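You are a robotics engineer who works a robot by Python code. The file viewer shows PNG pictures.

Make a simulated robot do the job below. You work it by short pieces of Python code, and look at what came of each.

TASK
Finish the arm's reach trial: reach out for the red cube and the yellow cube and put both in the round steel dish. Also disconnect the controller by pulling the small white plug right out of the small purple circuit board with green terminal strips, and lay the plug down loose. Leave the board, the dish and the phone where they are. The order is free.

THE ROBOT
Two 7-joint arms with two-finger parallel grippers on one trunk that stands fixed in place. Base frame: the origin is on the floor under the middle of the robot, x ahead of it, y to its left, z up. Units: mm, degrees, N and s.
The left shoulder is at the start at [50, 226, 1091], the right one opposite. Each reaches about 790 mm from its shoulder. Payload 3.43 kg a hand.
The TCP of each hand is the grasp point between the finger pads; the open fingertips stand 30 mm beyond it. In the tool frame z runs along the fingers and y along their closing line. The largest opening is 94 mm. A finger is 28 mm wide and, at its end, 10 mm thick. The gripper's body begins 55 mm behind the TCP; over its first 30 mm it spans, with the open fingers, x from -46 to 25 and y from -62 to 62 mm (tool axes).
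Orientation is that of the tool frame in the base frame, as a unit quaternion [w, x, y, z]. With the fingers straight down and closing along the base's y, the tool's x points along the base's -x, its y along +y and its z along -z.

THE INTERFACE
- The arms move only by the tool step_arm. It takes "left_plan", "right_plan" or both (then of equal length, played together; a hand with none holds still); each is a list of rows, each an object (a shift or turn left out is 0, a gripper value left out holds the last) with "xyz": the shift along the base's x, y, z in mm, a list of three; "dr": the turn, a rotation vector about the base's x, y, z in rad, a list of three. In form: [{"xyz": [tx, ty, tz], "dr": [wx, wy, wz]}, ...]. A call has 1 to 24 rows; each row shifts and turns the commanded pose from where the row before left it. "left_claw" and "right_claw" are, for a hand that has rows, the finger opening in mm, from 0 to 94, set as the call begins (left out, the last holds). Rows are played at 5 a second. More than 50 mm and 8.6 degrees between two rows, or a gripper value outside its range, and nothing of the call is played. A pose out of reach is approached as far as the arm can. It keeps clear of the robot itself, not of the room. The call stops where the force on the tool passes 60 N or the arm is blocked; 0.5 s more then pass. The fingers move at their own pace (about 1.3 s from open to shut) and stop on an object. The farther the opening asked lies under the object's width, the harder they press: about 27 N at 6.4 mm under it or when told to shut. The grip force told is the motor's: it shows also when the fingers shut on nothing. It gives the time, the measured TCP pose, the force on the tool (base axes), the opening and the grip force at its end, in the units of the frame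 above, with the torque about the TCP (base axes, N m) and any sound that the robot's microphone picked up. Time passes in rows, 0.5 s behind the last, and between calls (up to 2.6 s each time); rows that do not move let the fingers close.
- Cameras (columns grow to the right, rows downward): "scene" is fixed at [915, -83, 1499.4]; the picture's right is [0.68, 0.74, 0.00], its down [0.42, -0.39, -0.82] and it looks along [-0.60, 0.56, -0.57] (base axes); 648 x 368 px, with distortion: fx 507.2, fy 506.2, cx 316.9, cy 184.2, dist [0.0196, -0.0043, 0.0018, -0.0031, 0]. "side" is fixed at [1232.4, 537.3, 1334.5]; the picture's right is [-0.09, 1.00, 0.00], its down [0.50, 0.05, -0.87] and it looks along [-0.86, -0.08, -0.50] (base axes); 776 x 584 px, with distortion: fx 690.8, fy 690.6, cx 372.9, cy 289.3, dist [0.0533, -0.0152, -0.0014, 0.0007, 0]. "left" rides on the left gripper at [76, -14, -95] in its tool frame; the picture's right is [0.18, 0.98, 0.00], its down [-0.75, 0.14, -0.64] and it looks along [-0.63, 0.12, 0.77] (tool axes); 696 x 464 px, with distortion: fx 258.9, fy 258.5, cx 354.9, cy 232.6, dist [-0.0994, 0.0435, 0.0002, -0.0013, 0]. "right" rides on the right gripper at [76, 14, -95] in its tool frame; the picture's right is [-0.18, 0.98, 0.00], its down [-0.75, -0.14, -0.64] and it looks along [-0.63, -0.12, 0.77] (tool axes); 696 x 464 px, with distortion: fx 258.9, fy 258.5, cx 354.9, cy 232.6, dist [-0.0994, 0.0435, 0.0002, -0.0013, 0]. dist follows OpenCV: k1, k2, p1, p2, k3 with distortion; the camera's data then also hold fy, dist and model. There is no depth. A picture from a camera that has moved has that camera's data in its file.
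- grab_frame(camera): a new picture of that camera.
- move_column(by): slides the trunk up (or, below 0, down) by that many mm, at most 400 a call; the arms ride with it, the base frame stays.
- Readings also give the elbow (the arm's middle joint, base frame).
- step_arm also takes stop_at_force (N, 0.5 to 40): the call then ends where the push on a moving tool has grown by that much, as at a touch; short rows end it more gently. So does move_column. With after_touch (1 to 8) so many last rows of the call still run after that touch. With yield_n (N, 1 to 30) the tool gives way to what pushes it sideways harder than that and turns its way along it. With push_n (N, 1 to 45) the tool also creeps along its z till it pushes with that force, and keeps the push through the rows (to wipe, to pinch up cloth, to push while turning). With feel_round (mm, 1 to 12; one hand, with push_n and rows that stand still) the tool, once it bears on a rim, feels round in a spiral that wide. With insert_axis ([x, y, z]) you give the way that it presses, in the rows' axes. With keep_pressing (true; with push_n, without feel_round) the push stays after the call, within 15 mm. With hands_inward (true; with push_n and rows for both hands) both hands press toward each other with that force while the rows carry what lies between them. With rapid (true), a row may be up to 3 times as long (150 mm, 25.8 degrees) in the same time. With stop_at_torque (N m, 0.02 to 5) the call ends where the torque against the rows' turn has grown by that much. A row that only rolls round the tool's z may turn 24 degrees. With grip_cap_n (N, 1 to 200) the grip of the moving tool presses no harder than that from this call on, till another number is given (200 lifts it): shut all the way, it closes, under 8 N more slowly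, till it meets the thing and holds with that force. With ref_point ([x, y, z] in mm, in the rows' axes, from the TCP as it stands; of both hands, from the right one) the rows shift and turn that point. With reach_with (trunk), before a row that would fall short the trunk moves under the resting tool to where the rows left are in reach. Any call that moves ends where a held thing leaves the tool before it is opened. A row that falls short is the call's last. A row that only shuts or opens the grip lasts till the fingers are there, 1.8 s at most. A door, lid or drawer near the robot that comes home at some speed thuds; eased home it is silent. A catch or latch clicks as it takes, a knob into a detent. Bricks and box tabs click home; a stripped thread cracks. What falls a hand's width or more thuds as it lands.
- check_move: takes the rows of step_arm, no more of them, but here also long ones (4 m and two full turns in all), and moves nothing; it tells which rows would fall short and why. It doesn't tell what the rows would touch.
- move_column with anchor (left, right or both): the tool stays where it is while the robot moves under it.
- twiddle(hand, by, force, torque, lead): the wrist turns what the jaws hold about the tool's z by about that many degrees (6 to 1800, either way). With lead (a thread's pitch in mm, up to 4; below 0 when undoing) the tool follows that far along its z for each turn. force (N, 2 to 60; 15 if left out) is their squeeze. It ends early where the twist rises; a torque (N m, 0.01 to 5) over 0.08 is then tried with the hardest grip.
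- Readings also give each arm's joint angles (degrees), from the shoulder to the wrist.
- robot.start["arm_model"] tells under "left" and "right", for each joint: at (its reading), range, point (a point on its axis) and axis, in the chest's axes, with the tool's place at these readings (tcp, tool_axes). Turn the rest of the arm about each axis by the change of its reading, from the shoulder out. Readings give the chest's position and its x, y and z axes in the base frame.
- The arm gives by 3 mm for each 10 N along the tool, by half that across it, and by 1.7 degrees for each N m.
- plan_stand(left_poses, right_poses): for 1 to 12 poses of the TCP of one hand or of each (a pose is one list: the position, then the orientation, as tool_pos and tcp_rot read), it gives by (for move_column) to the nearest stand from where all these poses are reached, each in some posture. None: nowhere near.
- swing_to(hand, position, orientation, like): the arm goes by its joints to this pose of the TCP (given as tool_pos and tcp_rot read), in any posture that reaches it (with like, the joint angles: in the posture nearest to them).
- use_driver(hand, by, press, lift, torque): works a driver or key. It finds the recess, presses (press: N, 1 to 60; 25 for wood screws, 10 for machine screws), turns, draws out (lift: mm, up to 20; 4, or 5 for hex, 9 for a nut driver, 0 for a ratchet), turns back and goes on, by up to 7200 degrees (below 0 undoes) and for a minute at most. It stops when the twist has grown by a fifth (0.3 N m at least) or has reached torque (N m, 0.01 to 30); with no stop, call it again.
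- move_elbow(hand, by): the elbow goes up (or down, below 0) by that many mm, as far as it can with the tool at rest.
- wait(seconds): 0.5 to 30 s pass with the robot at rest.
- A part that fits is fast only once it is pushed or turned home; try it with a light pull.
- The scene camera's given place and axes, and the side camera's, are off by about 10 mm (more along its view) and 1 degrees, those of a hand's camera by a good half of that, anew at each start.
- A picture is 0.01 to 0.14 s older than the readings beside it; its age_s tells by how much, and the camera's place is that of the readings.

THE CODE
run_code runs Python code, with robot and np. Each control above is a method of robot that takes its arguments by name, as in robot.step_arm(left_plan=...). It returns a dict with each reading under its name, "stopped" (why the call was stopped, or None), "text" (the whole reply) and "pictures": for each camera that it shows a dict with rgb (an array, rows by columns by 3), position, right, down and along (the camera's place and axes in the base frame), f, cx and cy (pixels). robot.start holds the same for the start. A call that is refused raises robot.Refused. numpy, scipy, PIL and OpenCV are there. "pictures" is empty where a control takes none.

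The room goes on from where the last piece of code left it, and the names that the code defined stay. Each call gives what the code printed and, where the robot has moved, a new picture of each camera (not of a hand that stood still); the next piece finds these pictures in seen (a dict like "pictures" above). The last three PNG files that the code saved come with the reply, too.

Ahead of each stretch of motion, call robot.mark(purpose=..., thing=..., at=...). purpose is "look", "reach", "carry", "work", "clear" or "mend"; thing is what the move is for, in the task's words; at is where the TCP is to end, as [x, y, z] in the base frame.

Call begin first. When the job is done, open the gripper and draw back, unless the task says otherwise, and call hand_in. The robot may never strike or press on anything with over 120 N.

Request:
begin()

```text
The code runs in /workdir/runs/start0.
t: 0.0
left_tool_pos: [295.4, 407.2, 1088.6]
left_tcp_rot: [0.001, 0.0, 1.0, 0.0]
left_ft_force: [-0.5, -0.2, 0.4]
left_wrist_torque: [-0.02, -0.01, 0.0]
left_grip_width: 94.2
left_finger_force: 0.0
left_joint angles: [21.5, 114.2, 0.3, 114.3, 120.5, -100.4, 22.6]
left_elbow: [24.0, 503.0, 1214.0]
right_tool_pos: [345.3, 39.7, 1131.1]
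right_tcp_rot: [0.0, 0.0, 1.0, 0.0]
right_ft_force: [0.0, 0.1, 0.1]
right_wrist_torque: [-0.03, -0.01, -0.01]
right_grip_width: 94.2
right_finger_force: 0.1
right_joint angles: [111.5, 4.7, -70.0, 87.7, -67.9, 111.2, -89.0]
right_elbow: [331.6, -231.0, 1209.1]
trunk travel left (down, up): [-118.0, 148.0]
chest position: [-0.3, 1.1, 1091.0]
chest axes: [[1.0, 0.0, 0.0], [0.0, 1.0, 0.0], [0.0, 0.0, 1.0]]
at 0 s; pictures: scene, right, left, side
```

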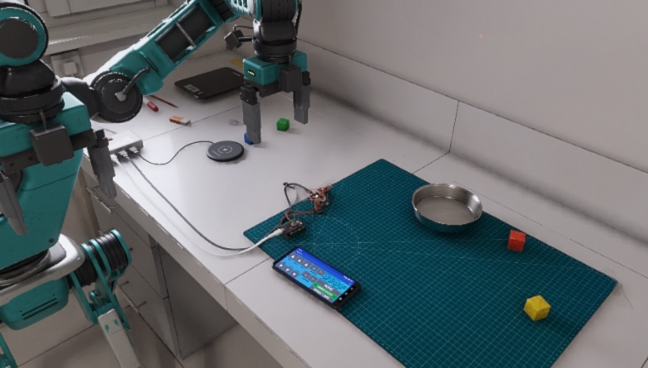

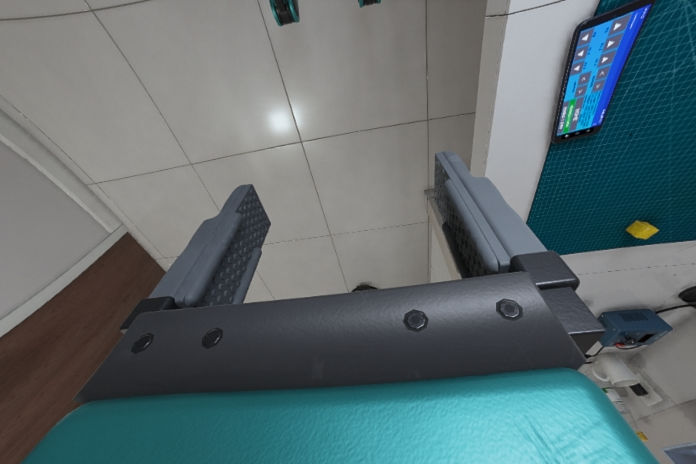

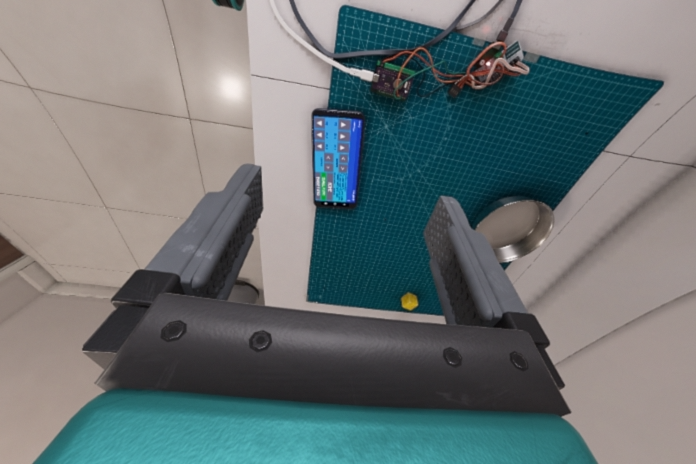

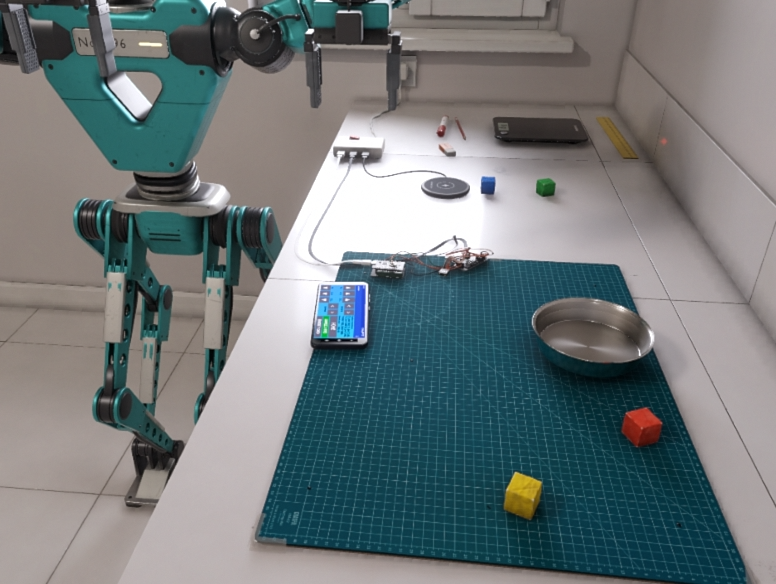

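```python
import cv2, numpy as np
from PIL import Image
from scipy.spatial.transform import Rotation as R
S=robot.start
print(S.keys())
P0=S['pictures']
for k,v in P0.items():
    print(k,{a:(b if a!='rgb' else b.shape) for a,b in v.items()})
print(S['arm_model'])
def crop(p,x0,y0,x1,y1,s,name):
    im=p['rgb'][y0:y1,x0:x1]
    im=cv2.resize(im,None,fx=s,fy=s,interpolation=cv2.INTER_CUBIC)
    Image.fromarray(im).save(name)
crop(P0['left'],330,10,550,130,5,'a.png')
crop(P0['side'],330,215,510,305,6,'b.png')
crop(P0['scene'],230,165,350,265,8,'c.png')
```

```text
dict_keys(['stopped', 'text', 't', 'left_tool_pos', 'left_tcp_rot', 'left_ft_force', 'left_wrist_torque', 'left_grip_width', 'left_finger_force', 'left_joint angles', 'left_elbow', 'right_tool_pos', 'right_tcp_rot', 'right_ft_force', 'right_wrist_torque', 'right_grip_width', 'right_finger_force', 'right_joint angles', 'right_elbow', 'trunk travel left (down, up)', 'chest position', 'chest axes', 'pictures', 'arm_model'])
scene {'position': array([ 915. ,  -83. , 1499.4]), 'right': array([0.6771, 0.7359, 0.    ]), 'down': array([ 0.4192, -0.3857, -0.8219]), 'along': array([-0.6048,  0.5565, -0.5697]), 'f': 507.2, 'cx': 316.9, 'cy': 184.2, 'fy': 506.2, 'dist': array([ 0.0196, -0.0043,  0.0018, -0.0031,  0.    ]), 'model': 'radial', 'age_s': 0.099, 'rgb': (368, 648, 3)}
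right {'position': array([ 267.4,   54. , 1225.4]), 'right': array([0.1844, 0.9829, 0.0018]), 'down': array([ 0.7531, -0.1425,  0.6423]), 'along': array([ 0.6314, -0.1171, -0.7665]), 'f': 258.9, 'cx': 354.9, 'cy': 232.6, 'fy': 258.5, 'dist': array([-0.0994,  0.0435,  0.0002, -0.0013,  0.    ]), 'model': 'radial', 'age_s': 0.033, 'rgb': (464, 696, 3)}
left {'position': array([ 217.3,  392.7, 1182.5]), 'right': array([-1.831e-01,  9.830e-01, -1.000e-04]), 'down': array([0.7528, 0.1403, 0.6432]), 'along': array([ 0.6322,  0.1178, -0.7658]), 'f': 258.9, 'cx': 354.9, 'cy': 232.6, 'fy': 258.5, 'dist': array([-0.0994,  0.0435,  0.0002, -0.0013,  0.    ]), 'model': 'radial', 'age_s': 0.043, 'rgb': (464, 696, 3)}
side {'position': array([1232.4,  537.3, 1334.5]), 'right': array([-0.0944,  0.9955,  0.    ]), 'down': array([ 0.4981,  0.0473, -0.8658]), 'along': array([-0.862 , -0.0818, -0.5003]), 'f': 690.8, 'cx': 372.9, 'cy': 289.3, 'fy': 690.6, 'dist': array([ 0.0533, -0.0152, -0.0014,  0.0007,  0.    ]), 'model': 'radial', 'age_s': 0.067, 'rgb': (584, 776, 3)}
{'left': {'at': [21.55, 114.22, 0.26, 114.35, 120.53, -100.38, 22.59], 'range': [[-66.0, 170.0], [-23.0, 147.0], [-147.0, 147.0], [2.0, 144.0], [-164.0, 164.0], [-115.0, 115.0], [-172.0, 172.0]], 'point': [[50.0, 161.2, 0.0], [50.0, 225.6, 0.0], [36.3, 308.7, 34.8], [22.8, 502.6, 123.3], [113.1, 483.7, 150.4], [294.7, 408.2, 186.5], [294.8, 408.3, 131.5]], 'axis': [[0.0, -1.0, 0.0], [0.9301, 0.0, 0.3673], [0.1507, -0.912, -0.3816], [0.3391, 0.4103, -0.8466], [-0.9081, 0.3777, -0.1807], [-0.3838, -0.9234, -0.0012], [-0.001, -0.0009, 1.0]], 'slides': [False, False, False, False, False, False, False], 'tcp': [294.9, 408.4, -3.5], 'tool_axes': [[-1.0, -0.0003, -0.001], [-0.0003, 1.0, 0.0009], [0.001, 0.0009, -1.0]]}, 'right':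 {'at': [111.51, 4.72, -70.0, 87.71, -67.86, 111.15, -89.0], 'range': [[-66.0, 170.0], [-23.0, 147.0], [-147.0, 147.0], [2.0, 144.0], [-164.0, 164.0], [-115.0, 115.0], [-172.0, 172.0]], 'point': [[50.0, -161.2, 0.0], [50.0, -225.6, 0.0], [134.5, -233.1, 33.3], [330.6, -231.9, 117.9], [347.6, -146.5, 158.9], [344.4, 39.9, 231.1], [344.4, 39.9, 176.1]], 'axis': [[0.0, -1.0, 0.0], [0.3666, 0.0, -0.9304], [0.9272, -0.0822, 0.3654], [-0.3707, -0.3409, 0.8639], [-0.0164, 0.9325, 0.3609], [-0.9998, -0.0176, 0.0002], [-0.0002, 0.0, -1.0]], 'slides': [False, False, False, False, False, False, False], 'tcp': [344.3, 39.9, 41.1], 'tool_axes': [[-1.0, -0.0003, 0.0002], [-0.0003, 1.0, 0.0], [-0.0002, 0.0, -1.0]]}}
at 0 s; pictures: a.png, b.png, c.png
```

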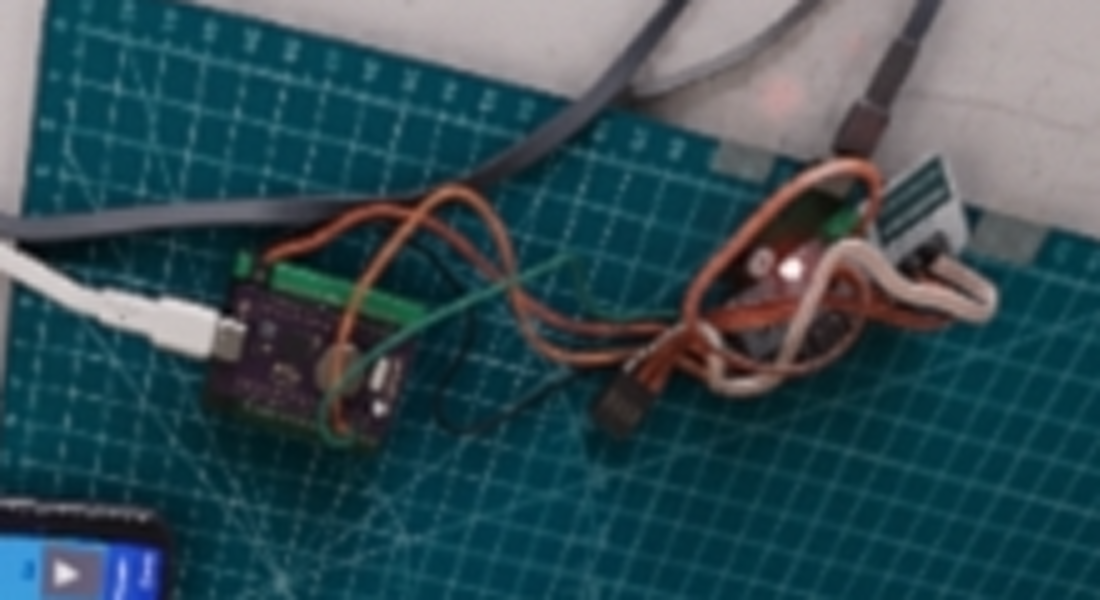

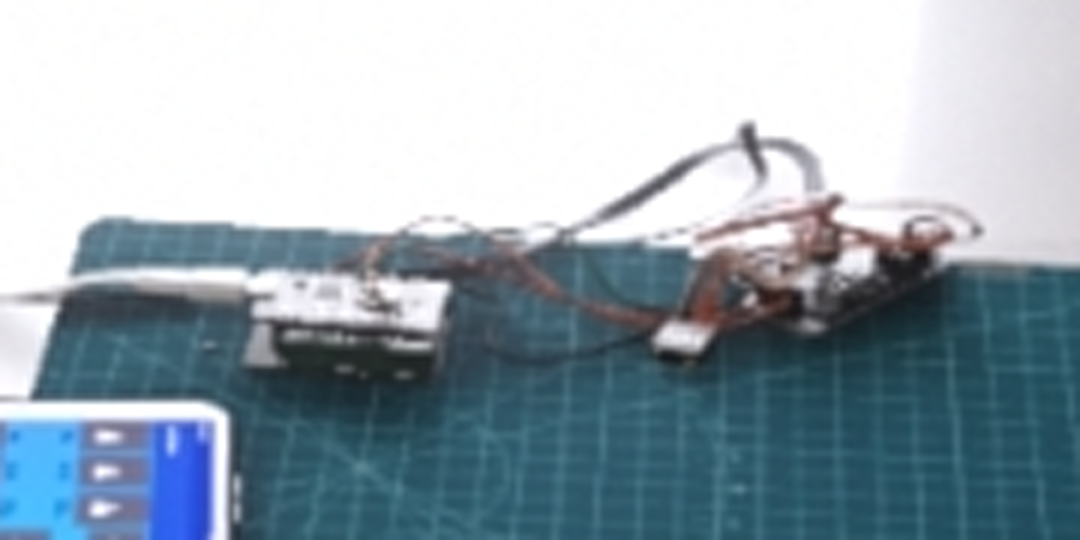

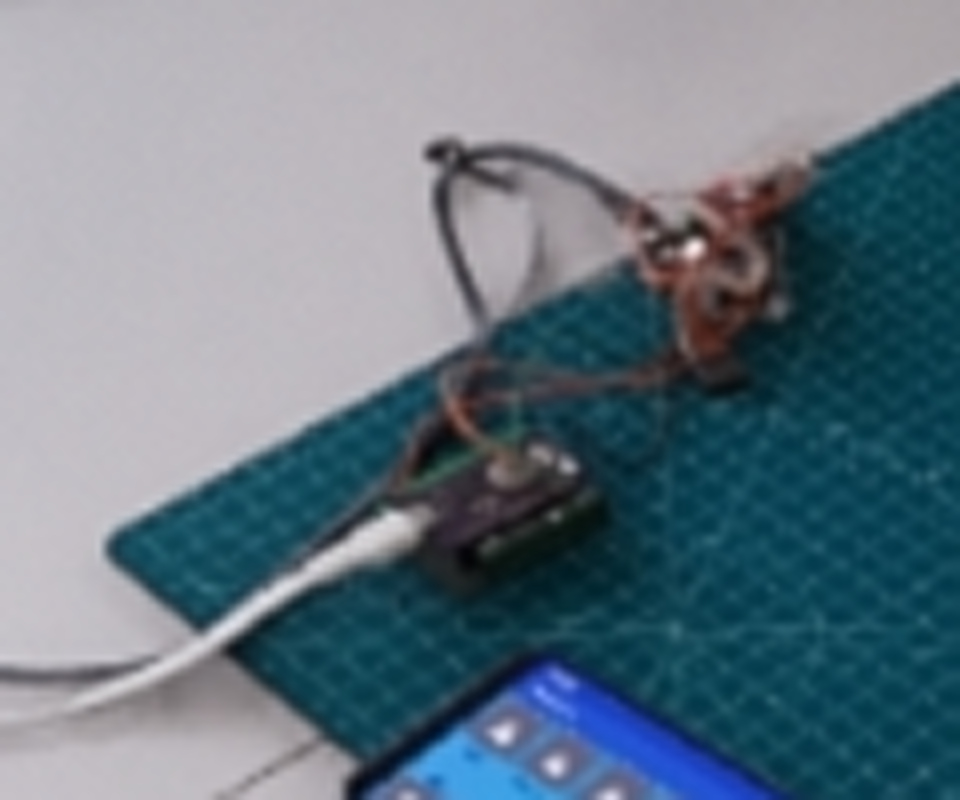

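```python
crop(P0['left'],240,0,696,330,3,'a.png')
crop(P0['side'],230,200,776,584,3,'b.png')
crop(P0['scene'],200,130,648,368,3,'c.png')
```

```text
at 0 s; pictures: a.png, b.png, c.png
```

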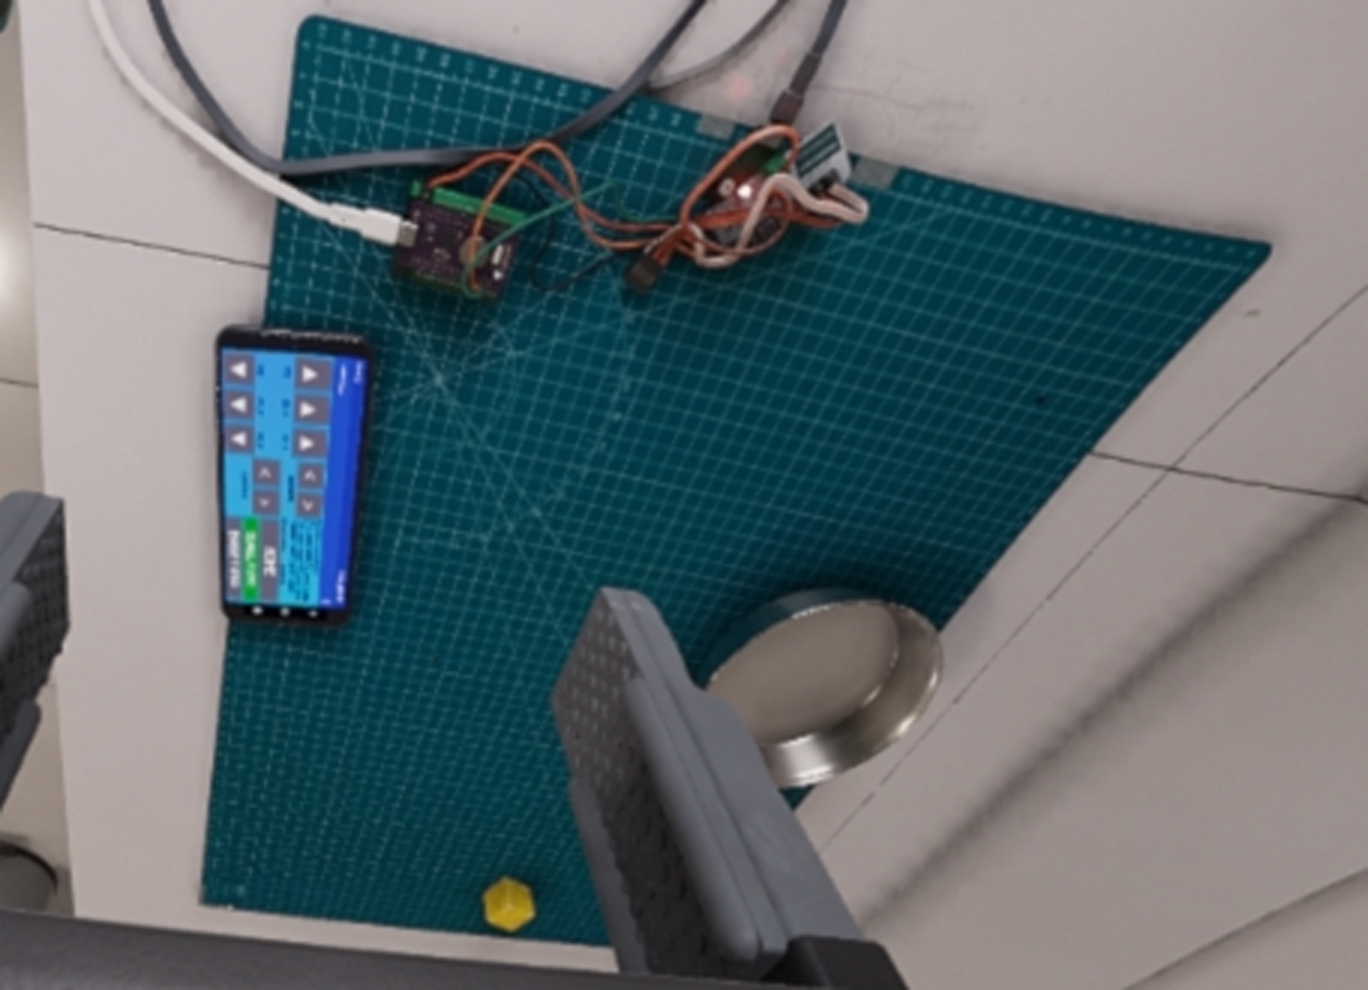

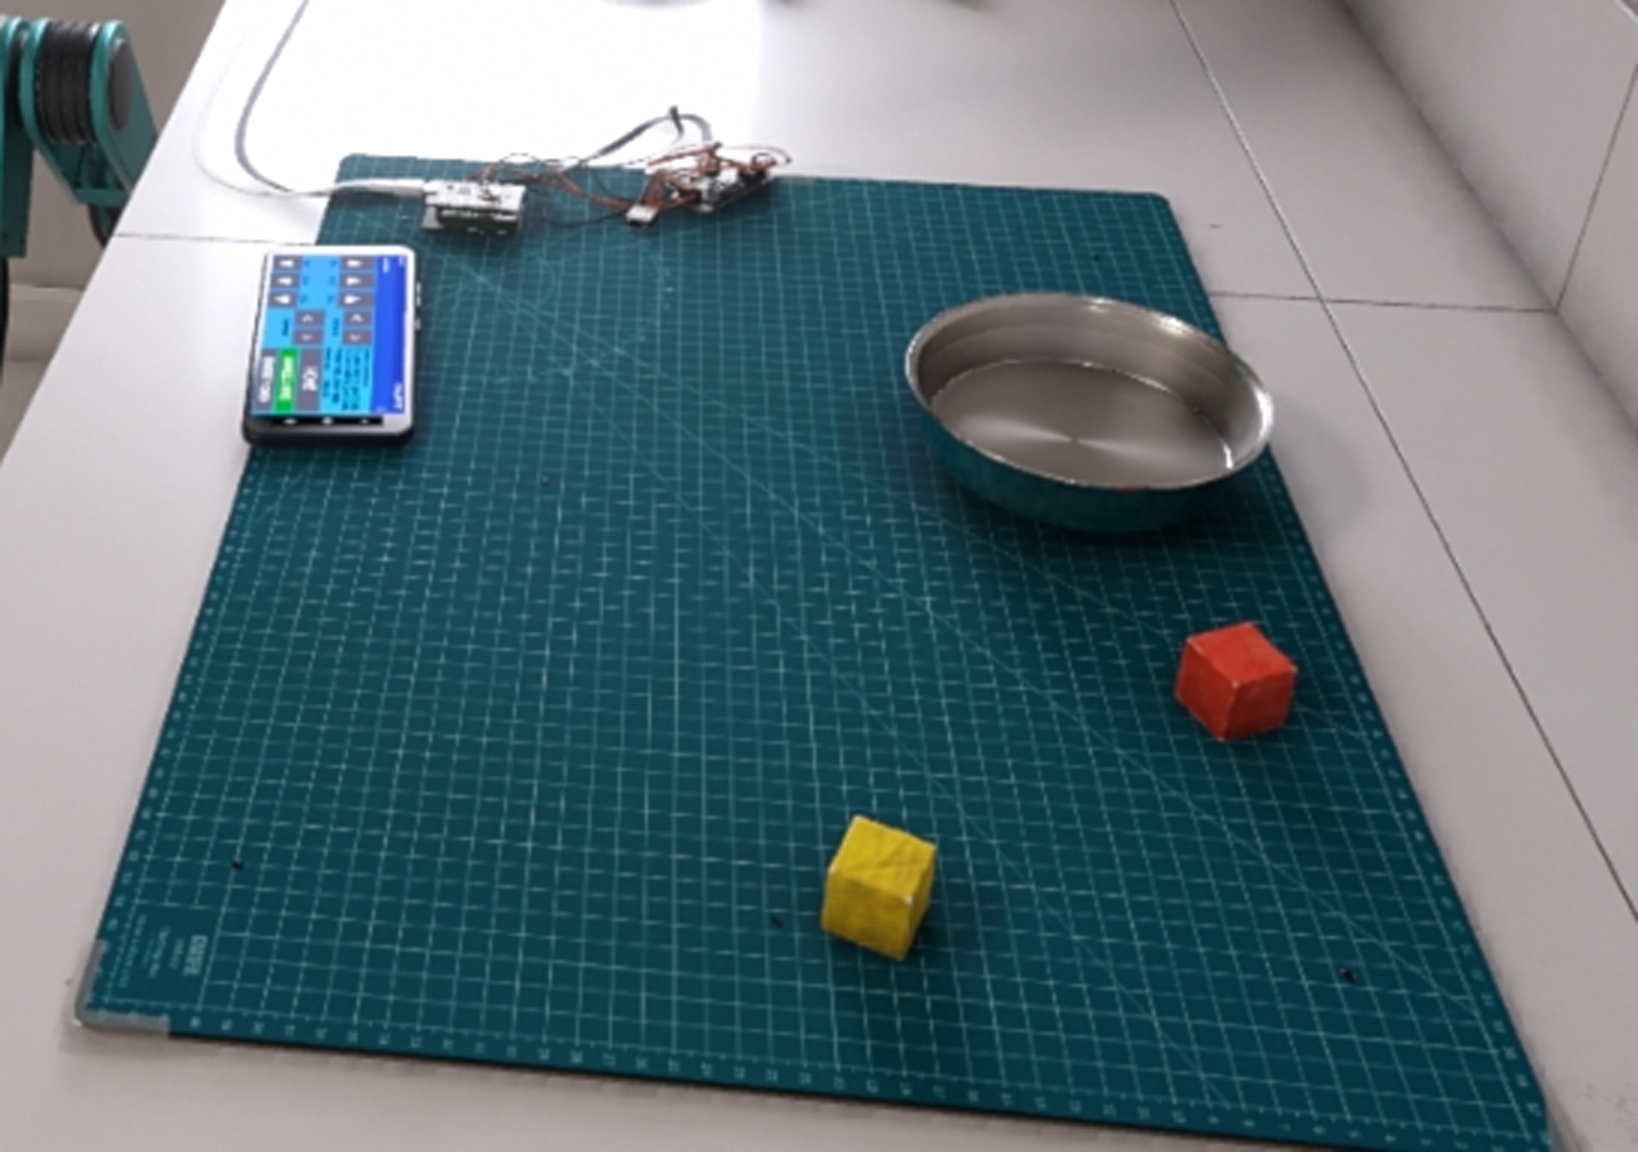

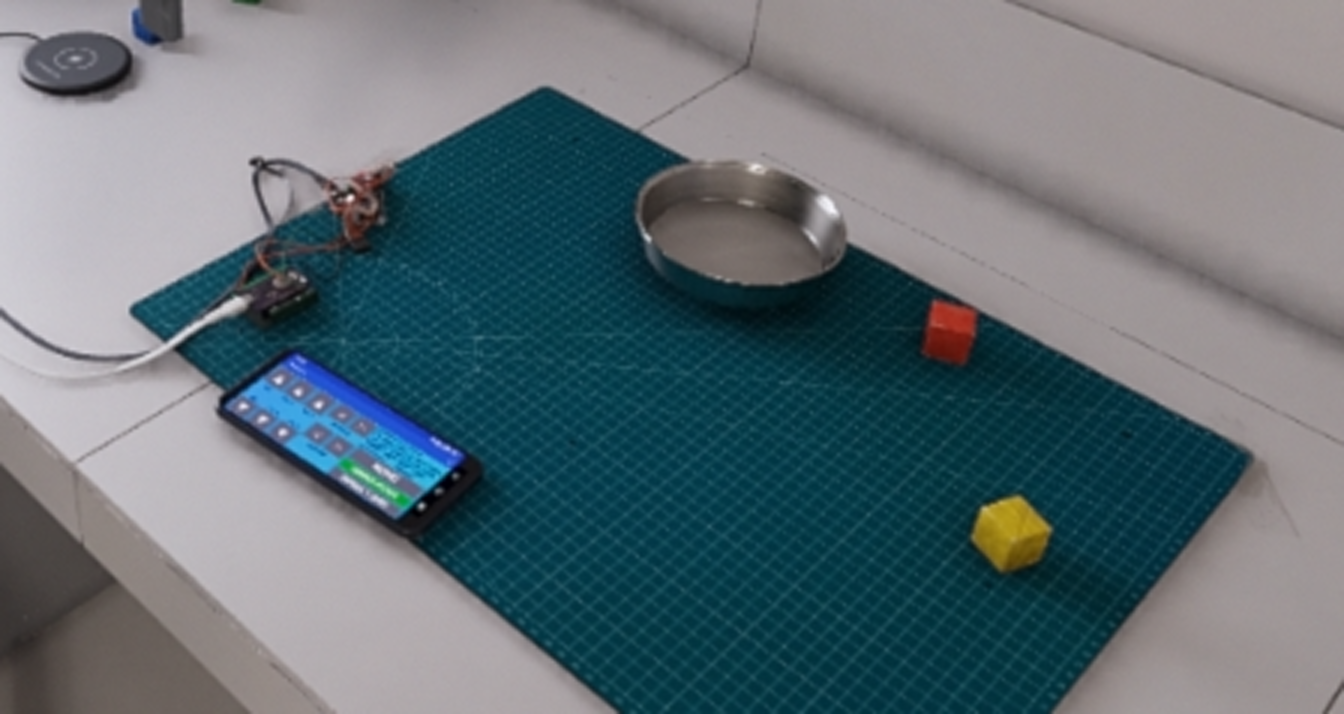

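```python
crop(P0['right'],470,0,696,270,4,'a.png')
a=cv2.resize(P0['side']['rgb'][460:530,490:560],None,fx=8,fy=8,interpolation=cv2.INTER_CUBIC)
b=cv2.resize(P0['side']['rgb'][390:460,605:675],None,fx=8,fy=8,interpolation=cv2.INTER_CUBIC)
Image.fromarray(np.hstack([a,b])).save('b.png')
a=cv2.resize(P0['scene']['rgb'][285:331,514:560],None,fx=12,fy=12,interpolation=cv2.INTER_CUBIC)
b=cv2.resize(P0['scene']['rgb'][218:264,494:540],None,fx=12,fy=12,interpolation=cv2.INTER_CUBIC)
Image.fromarray(np.hstack([a,b])).save('c.png')
```

```text
at 0 s; pictures: a.png, b.png, c.png
```

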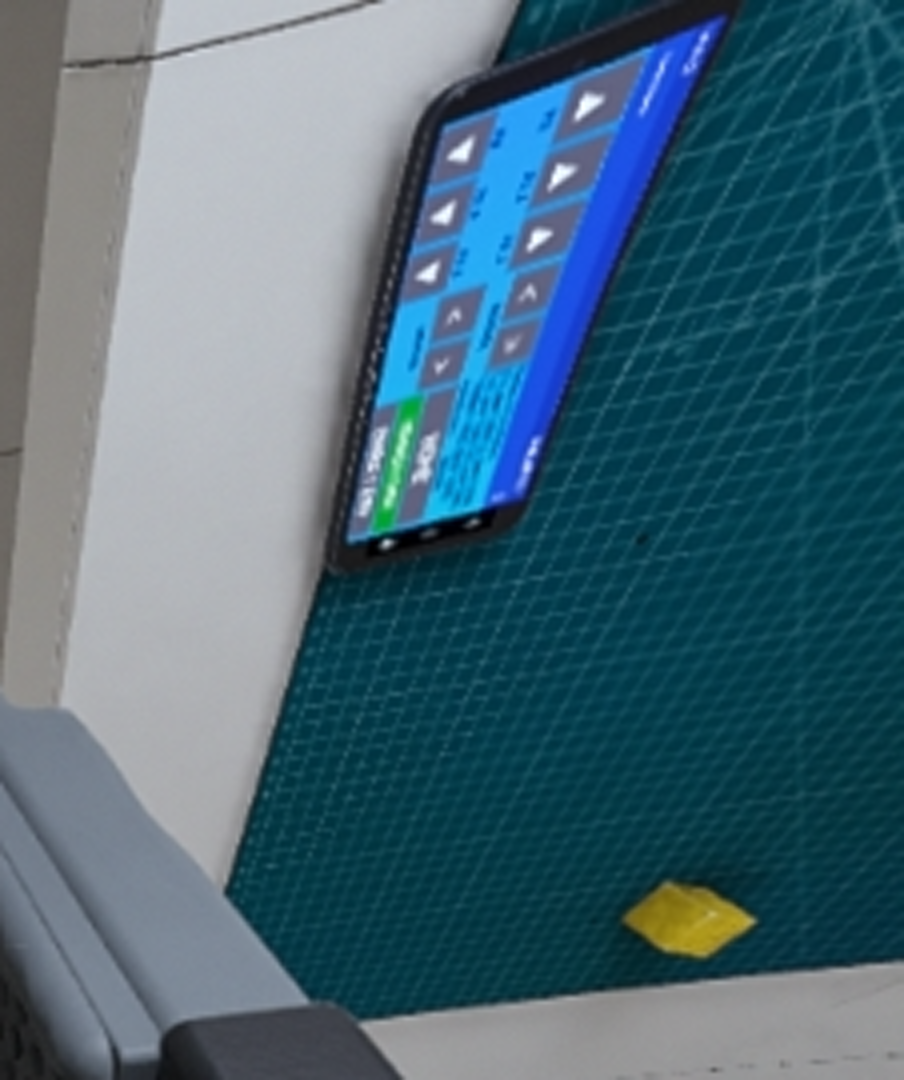

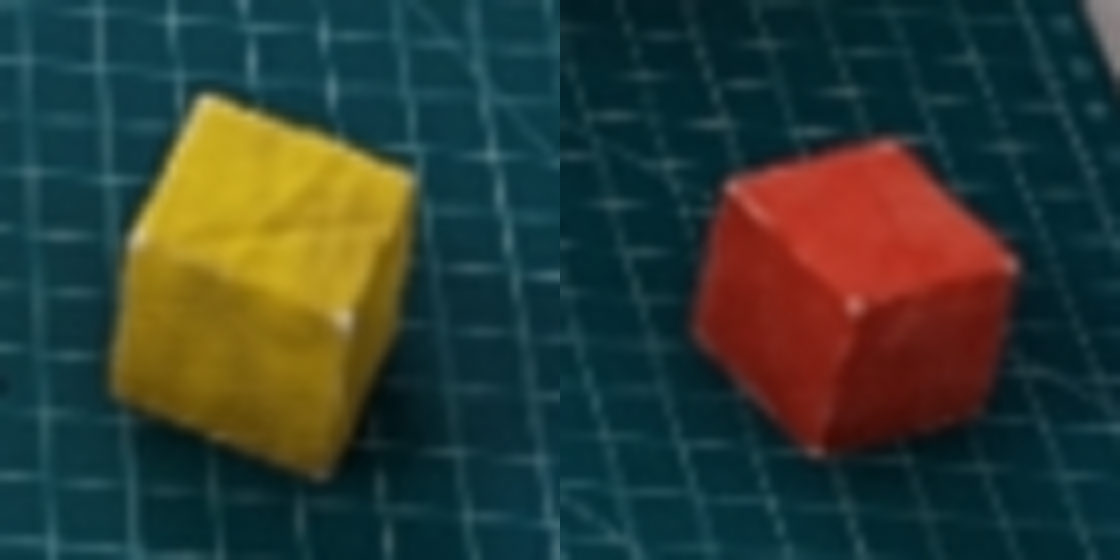

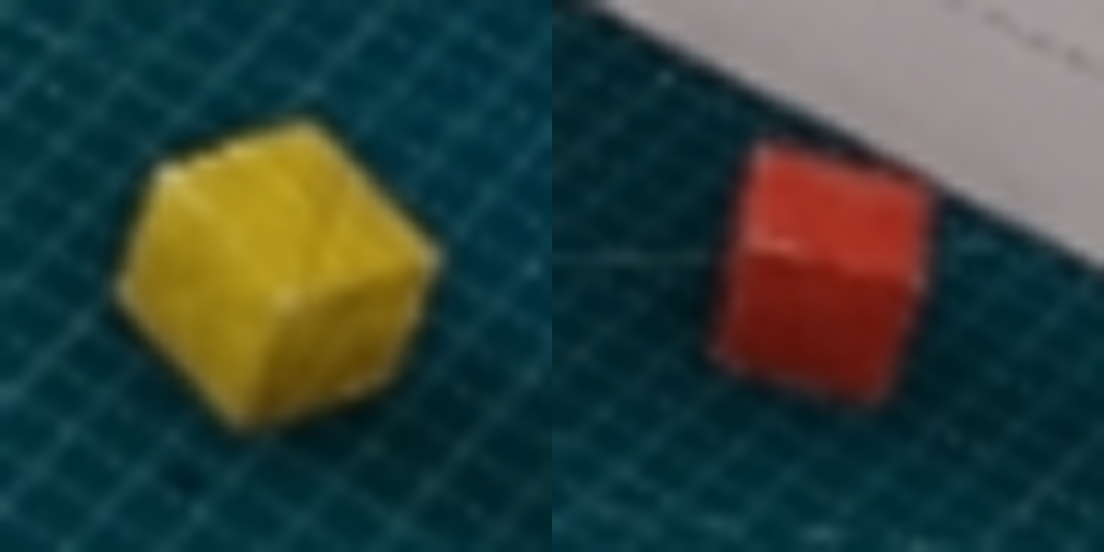

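```python
from scipy.optimize import least_squares
np.set_printoptions(precision=2,suppress=True,linewidth=160)
def cp(u,v,x0,y0,s): return np.array([x0+(u+.5)/s-.5,y0+(v+.5)/s-.5])
def camRt(p,d=None):
    Rm=np.array([p['right'],p['down'],p['along']]).T
    u,_,vt=np.linalg.svd(Rm); Rm=u@vt
    t=np.array(p['position'],float)
    if d is not None:
        t=t+Rm@d[:3]; Rm=Rm@R.from_rotvec(np.radians(d[3:])).as_matrix()
    return Rm,t
def Kof(p): return np.array([[p['f'],0,p['cx']],[0,p['fy'],p['cy']],[0,0,1.]])
def proj(p,X,d=None):
    Rm,t=camRt(p,d); X=np.atleast_2d(np.array(X,float))
    c=(X-t)@Rm; x=c[:,0]/c[:,2]; y=c[:,1]/c[:,2]
    k1,k2,p1,p2,k3=p['dist']; r2=x*x+y*y; f=1+k1*r2+k2*r2*r2
    xd=x*f+2*p1*x*y+p2*(r2+2*x*x); yd=y*f+p1*(r2+2*y*y)+2*p2*x*y
    return np.stack([p['f']*xd+p['cx'],p['fy']*yd+p['cy']],1)
def ray(p,uv,d=None):
    Rm,t=camRt(p,d)
    n=cv2.undistortPointsIter(np.array([[uv]],float),Kof(p),np.array(p['dist'],float),None,None,(3,100,1e-9))[0,0]
    v=Rm@np.array([n[0],n[1],1]); return t,v/np.linalg.norm(v)
def onz(p,uv,z,d=None):
    t,v=ray(p,uv,d); return t+v*(z-t[2])/v[2]
def tri(rs):
    A=np.zeros((3,3));b=np.zeros(3)
    for t,v in rs:
        M=np.eye(3)-np.outer(v,v);A+=M;b+=M@t
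    return np.linalg.solve(A,b)
L=lambda u,v:('left0',cp(u,v,240,0,3)); Sd=lambda u,v:('side0',cp(u,v,230,200,3)); Sc=lambda u,v:('scene0',cp(u,v,200,130,3)); Rr=lambda u,v:('right0',cp(u,v,470,0,4))
SdY=lambda u,v:('side0',cp(u,v,490,460,8)); SdR=lambda u,v:('side0',cp(u-560,v,605,390,8))
ScY=lambda u,v:('scene0',cp(u,v,514,285,12)); ScR=lambda u,v:('scene0',cp(u-552,v,494,218,12))
PIC={k+'0':(k,P0[k]) for k in P0}
OBS={
'mA':[L(303,14),Sd(343,153),Sc(127,308)],
'mB':[L(1278,243),Sd(1164,193),Sc(546,84)],
'mC':[L(200,905),Sd(72,1027)],
'seam0':[L(34,225),Sd(110,235),Sc(76,461),Rr(151,58)],
'seam1':[L(268,267),Sd(315,244),Sc(210,383)],
'seam2':[L(1092,453),Sd(1210,295),Sc(640,130)],
'ms1':[L(1040,400),Sd(1097,258),Sc(549,137)],
'ms2':[L(436,659),Sd(546,482),Sc(574,442),Rr(641,540)],
'ms3':[Sd(1346,973),Sc(1127,434)],
'mrad':[L(440,380),Sd(480,279),Sc(344,341)],
'p1':[L(239,370),Sd(287,263),Sc(243,406),Rr(462,152)],
'p2':[L(239,404),Sd(285,281),Sc(263,419),Rr(444,215)],
'p3':[L(239,438),Sd(283,299),Sc(283,432),Rr(428,273)],
'p4':[L(309,374),Sd(355,263),Sc(279,378),Rr(588,105)],
'p5':[L(308,409),Sd(353,281),Sc(299,391),Rr(562,175)],
'p6':[L(307,443),Sd(352,299),Sc(319,404),Rr(539,238)],
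'y1':[SdY(203,92),ScY(165,168)],
'y2':[SdY(418,178),ScY(310,118)],
'y3':[SdY(343,320),ScY(443,256)],
'y4':[SdY(134,237),ScY(287,302)],
'y4b':[SdY(108,394),ScY(238,436)],
'y3b':[SdY(325,482),ScY(392,386)],
'r1':[SdR(728,185),ScR(745,245)],
'r2':[SdR(893,140),ScR(762,143)],
'r3':[SdR(1019,264),ScR(932,183)],
'r4':[SdR(855,305),ScR(922,283)],
'r4b':[SdR(818,457),ScR(882,406)],
'r1b':[SdR(693,335),ScR(712,364)],
'charger':[('side0',np.array([445.5,185.])),Sc(75,58)],
'green':[('side0',np.array([545.5,186.5])),('scene0',np.array([283.,124.3]))],
'sock':[('left0',cp(216,338,330,10,5)),('side0',cp(250,283,330,215,6)),('scene0',cp(415,522,230,165,8))],
}
CAMS=['scene','side','left','right']
def BA(OBS,verbose=True):
    names=list(OBS)
    X0=np.array([tri([ray(PIC[c][1],uv) for c,uv in OBS[n]]) for n in names])
    sig={'scene':[7,7,14,.7,.7,.7],'side':[7,7,14,.7,.7,.7],'left':[3.5,3.5,5,.4,.4,.4],'right':[3.5,3.5,5,.4,.4,.4]}
    def f(x):
        D={c:x[6*i:6*i+6] for i,c in enumerate(CAMS)}; zt=x[24]; X=x[25:].reshape(-1,3); r=[]
        for c in CAMS: r+=list(D[c]/sig[c])
        for n,Xi in zip(names,X):
            for c,uv in OBS[n]:
                r+=list((proj(PIC[c][1],Xi,D[PIC[c][0]])[0]-uv)/0.5)
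            if n[0]=='m': r.append((Xi[2]-zt)/0.7)
        return np.array(r)
    s=least_squares(f,np.r_[np.zeros(24),X0[0,2],X0.ravel()],loss='soft_l1',x_scale='jac')
    x=s.x; D={c:x[6*i:6*i+6] for i,c in enumerate(CAMS)}; X=dict(zip(names,x[25:].reshape(-1,3)))
    if verbose:
        print(D,x[24])
        for n in names: print(n,X[n],[round(float(np.linalg.norm(proj(PIC[c][1],X[n],D[PIC[c][0]])[0]-uv)),1) for c,uv in OBS[n]])
    return D,X,x[24]
D,X,ZT=BA(OBS)
print(np.linalg.norm(X['mA']-X['mB']),np.linalg.norm(X['mA']-X['mC']))
```

```text
{'scene': array([ 0.41,  2.58,  8.42, -0.07,  0.4 , -0.2 ]), 'side': array([-8.03,  3.86,  3.4 , -0.46, -0.45, -0.34]), 'left': array([ 1.89, -0.32, -4.5 , -0.14, -0.19, -0.07]), 'right': array([ 0.02,  1.34,  0.71, -0.16,  0.25, -0.03])} 789.7754941893123
mA [197.63 372.49 789.84] [0.3, 0.3, 0.3]
mB [197.3  822.25 789.5 ] [0.3, 0.4, 0.1]
mC [800.61 371.27 789.42] [0.5, 0.1]
seam0 [293.14 261.7  784.27] [0.1, 0.9, 0.8, 0.2]
seam1 [292.79 370.41 784.58] [0.1, 0.2, 0.3]
seam2 [293.51 830.51 784.05] [0.7, 2.0, 0.6]
ms1 [272.62 774.94 789.81] [0.2, 0.3, 9.4]
ms2 [498.59 504.08 790.13] [0.2, 0.3, 0.1, 0.1]
ms3 [734.99 774.85 789.86] [0.0, 0.2]
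mrad [327.78 461.4  789.86] [0.3, 0.3, 0.1]
p1 [337.95 363.37 799.41] [0.3, 0.2, 0.2, 0.2]
p2 [355.18 365.26 799.03] [0.4, 0.1, 0.1, 0.2]
p3 [372.66 367.06 799.05] [0.4, 0.1, 0.1, 0.1]
p4 [334.33 397.06 799.1 ] [0.1, 0.5, 0.4, 0.2]
p5 [351.83 399.07 798.99] [0.1, 0.1, 0.1, 0.1]
p6 [369.36 401.03 798.94] [0.2, 0.1, 0.1, 0.1]
y1 [711.61 618.73 818.25] [0.0, 0.0]
y2 [721.38 644.38 816.68] [0.2, 0.5]
y3 [747.31 632.55 818.39] [0.0, 0.1]
y4 [735.99 608.75 817.42] [0.0, 0.0]
y4b [736.06 608.03 790.09] [0.1, 0.3]
y3b [746.87 633.5  790.08] [0.1, 0.2]
r1 [604.19 748.35 814.88] [0.1, 0.2]
r2 [593.14 772.78 816.21] [0.0, 0.0]
r3 [618.98 783.17 817.16] [0.1, 0.2]
r4 [630.21 759.14 817.07] [0.1, 0.3]
r4b [629.83 759.5  789.17] [0.2, 0.4]
r1b [604.59 748.32 787.69] [0.0, 0.0]
charger [-111.67  539.24  792.29] [0.0, 0.0]
green [-108.49  739.23  797.84] [0.2, 0.3]
sock [264.17 425.83 807.35] [0.0, 0.0, 0.1]
449.76345238079415 602.9813025492984
at 0 s; pictures: none, as the robot has not moved
```

```python
OBS['ms1']=OBS['ms1'][:2]
D,X,ZT=BA(OBS,False)
# dish rim fit
rim={'side0':[cp(u,v,230,200,3) for u,v in [(906,362),(930,317),(990,296),(1060,292),(1130,302),(1200,331),(1255,375),(1274,412),(1255,457),(1200,483),(1130,490),(1060,481),(990,455),(935,415)]],
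'scene0':[cp(u,v,200,130,3) for u,v in [(636,210),(650,180),(690,162),(730,160),(780,171),(825,197),(847,235),(833,268),(790,285),(740,284),(690,270),(650,243)]]}
def fr(x):
    r=[]
    for c,uvs in rim.items():
        for uv in uvs:
            q=onz(PIC[c][1],uv,x[2],D[PIC[c][0]]); r.append(np.hypot(*(q[:2]-x[:2]))-x[3])
    return r
s=least_squares(fr,[450,730,825,70]); print('dish',s.x,np.std(s.fun))
DISH=s.x
YC=np.mean([X[k] for k in ['y1','y2','y3','y4']],0); RC=np.mean([X[k] for k in ['r1','r2','r3','r4']],0); print(YC,RC,ZT)
R0=R.from_quat([0,1,0,0])
def q_of(r): q=r.as_quat(); return [float(q[3]),float(q[0]),float(q[1]),float(q[2])]
def r_of(q): return R.from_quat([q[1],q[2],q[3],q[0]])
def ori(yaw,tilt,flip=False):
    # fingers point toward azimuth yaw, tilted by tilt from straight down
    r=R.from_euler('z',yaw,degrees=True)*R.from_euler('y',-tilt,degrees=True)*R0
    if flip: r=r*R.from_euler('z',180,degrees=True)
    return r
for nm,c,yaws in [('yellow',YC,[-23,10,30,67]),('red',RC,[22.5,44]),('dish',DISH,[22,50])]:
    for yaw in yaws:
        for tilt in [0,30,45,60,75]:
            for fl in [False,True]:
                try:
                    o=robot.plan_stand(left_poses=[[float(c[0]),float(c[1]),815.]+q_of(ori(yaw,tilt,fl))])
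                    print(nm,yaw,tilt,fl,o['text'][:150].replace('\n',' | '))
                except robot.Refused as e: print(nm,yaw,tilt,fl,'ref',e)
```

```text
dish [457.18 732.8  830.85  75.95] 1.1284727808069417
[728.91 626.34 817.58] [611.2  766.39 815.98] 789.4922507344735
yellow -23 0 False by: None
yellow -23 0 True by: None
yellow -23 30 False by: None
yellow -23 30 True by: None
yellow -23 45 False by: None
yellow -23 45 True by: None
yellow -23 60 False by: None
yellow -23 60 True by: None
yellow -23 75 False by: None
yellow -23 75 True by: None
yellow 10 0 False by: None
yellow 10 0 True by: None
yellow 10 30 False by: None
yellow 10 30 True by: None
yellow 10 45 False by: None
yellow 10 45 True by: None
yellow 10 60 False by: None
yellow 10 60 True by: None
yellow 10 75 False by: None
yellow 10 75 True by: None
yellow 30 0 False by: None
yellow 30 0 True by: None
yellow 30 30 False by: None
yellow 30 30 True by: None
yellow 30 45 False by: None
yellow 30 45 True by: None
yellow 30 60 False by: None
yellow 30 60 True by: None
yellow 30 75 False by: None
yellow 30 75 True by: None
yellow 67 0 False by: None
yellow 67 0 True by: None
yellow 67 30 False by: None
yellow 67 30 True by: None
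yellow 67 45 False by: None
yellow 67 45 True by: None
yellow 67 60 False by: None
yellow 67 60 True by: None
yellow 67 75 False by: None
yellow 67 75 True by: None
red 22.5 0 False by: None
red 22.5 0 True by: None
red 22.5 30 False by: None
red 22.5 30 True by: None
red 22.5 45 False by: None
red 22.5 45 True by: None
red 22.5 60 False by: None
red 22.5 60 True by: None
red 22.5 75 False by: None
red 22.5 75 True by: None
red 44 0 False by: None
red 44 0 True by: None
red 44 30 False by: None
red 44 30 True by: None
red 44 45 False by: None
red 44 45 True by: None
red 44 60 False by: None
red 44 60 True by: None
red 44 75 False by: None
red 44 75 True by: None
dish 22 0 False by: None
dish 22 0 True by: None
dish 22 30 False by: None
dish 22 30 True by: None
dish 22 45 False by: -100.0
dish 22 45 True by: -100.0
dish 22 60 False by: -100.0
dish 22 60 True by: -100.0
dish 22 75 False by: -100.0
dish 22 75 True by: -100.0
dish 50 0 False by: None
dish 50 0 True by: None
dish 50 30 False by: -100.0
dish 50 30 True by: -100.0
dish 50 45 False by: -100.0
dish 50 45 True by: -100.0
dish 50 60 False by: -100.0
dish 50 60 True by: -100.0
dish 50 75 False by: -100.0
dish 50 75 True by: -100.0
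at 0 s; pictures: scene, side
```

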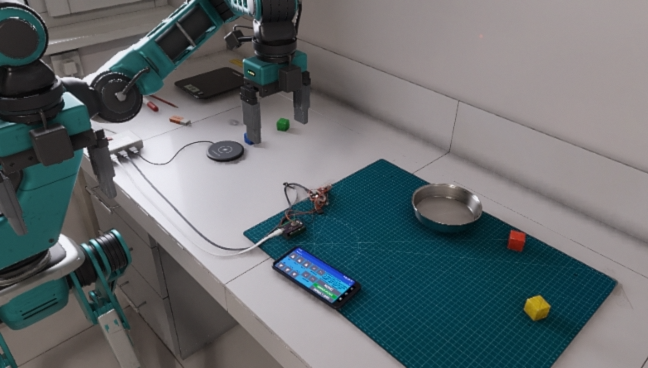

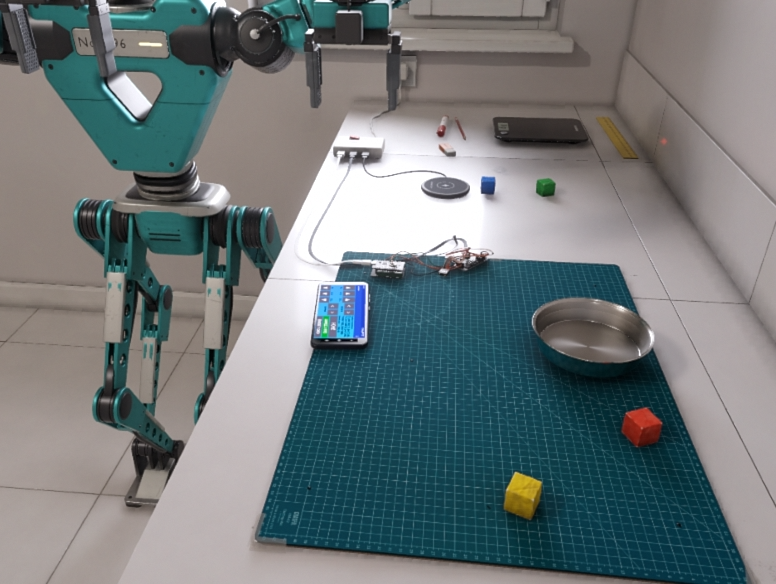

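```python
AM=S['arm_model']
def fk(hand,q,chest=np.array([-0.3,1.1,1091.]),full=False):
    m=AM[hand]; Rm=np.eye(3); t=np.zeros(3); pts=[]
    for i in range(7):
        p=np.array(m['point'][i]); a=np.array(m['axis'][i]); a=a/np.linalg.norm(a)
        pts.append(Rm@p+t+chest)
        Ri=R.from_rotvec(a*np.radians(q[i]-m['at'][i])).as_matrix()
        t=Rm@(p-Ri@p)+t; Rm=Rm@Ri
    tcp=Rm@np.array(m['tcp'])+t+chest; Rt=Rm@np.array(m['tool_axes']).T
    return (tcp,Rt,np.array(pts)) if full else (tcp,Rt)
for e in [2,5,8,10,15,20,25,30]:
    q=list(AM['left']['at']); q[3]=e
    _,_,pts=fk('left',q,full=True); print(e,np.linalg.norm(pts[5]-pts[1]))
sh=np.array([49.7,226.7,973])
for nm,c in [('y',YC),('r',RC)]:
    g=np.array([c[0],c[1],806.]); az=np.degrees(np.arctan2(*(g-sh)[1::-1])); print(nm,az,np.linalg.norm(g-sh))
    for tilt in [45,55,60,65,70,78]:
        r=ori(az,tilt,True); z=r.apply([0,0,1])
        for d in range(10,70,3):
            p=g-d*z
            o=robot.plan_stand(left_poses=[list(map(float,p))+q_of(r)])
            if 'None' not in o['text']:
                print(nm,tilt,d,o['text'],np.linalg.norm(p-190*z-sh)); break
crop(P0['scene'],210,0,340,160,6,'a.png')
crop(P0['side'],280,0,430,130,6,'b.png')
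crop(P0['scene'],0,0,150,250,4,'c.png')
```

```text
2 598.3661027265313
5 598.9362053992298
8 599.0959357952355
10 598.9743724381665
15 597.8726596110013
20 595.6331657648577
25 592.2601573450025
30 587.7600603468956
y 30.4718809009083 805.5621536303555
y 60 67 by: -100.0 566.8023265829111
y 65 61 by: -100.0 563.8793158942448
y 70 55 by: -100.0 564.0082531001655
y 78 52 by: -100.0 563.5622193620642
r 43.86552243040751 796.5197295651678
r 60 58 by: -100.0 565.6785918633822
r 65 49 by: -100.0 566.0687213071019
r 70 46 by: -100.0 563.6914966616591
r 78 43 by: -100.0 563.5202570981336
at 0 s; pictures: scene, side, a.png, b.png, c.png
```

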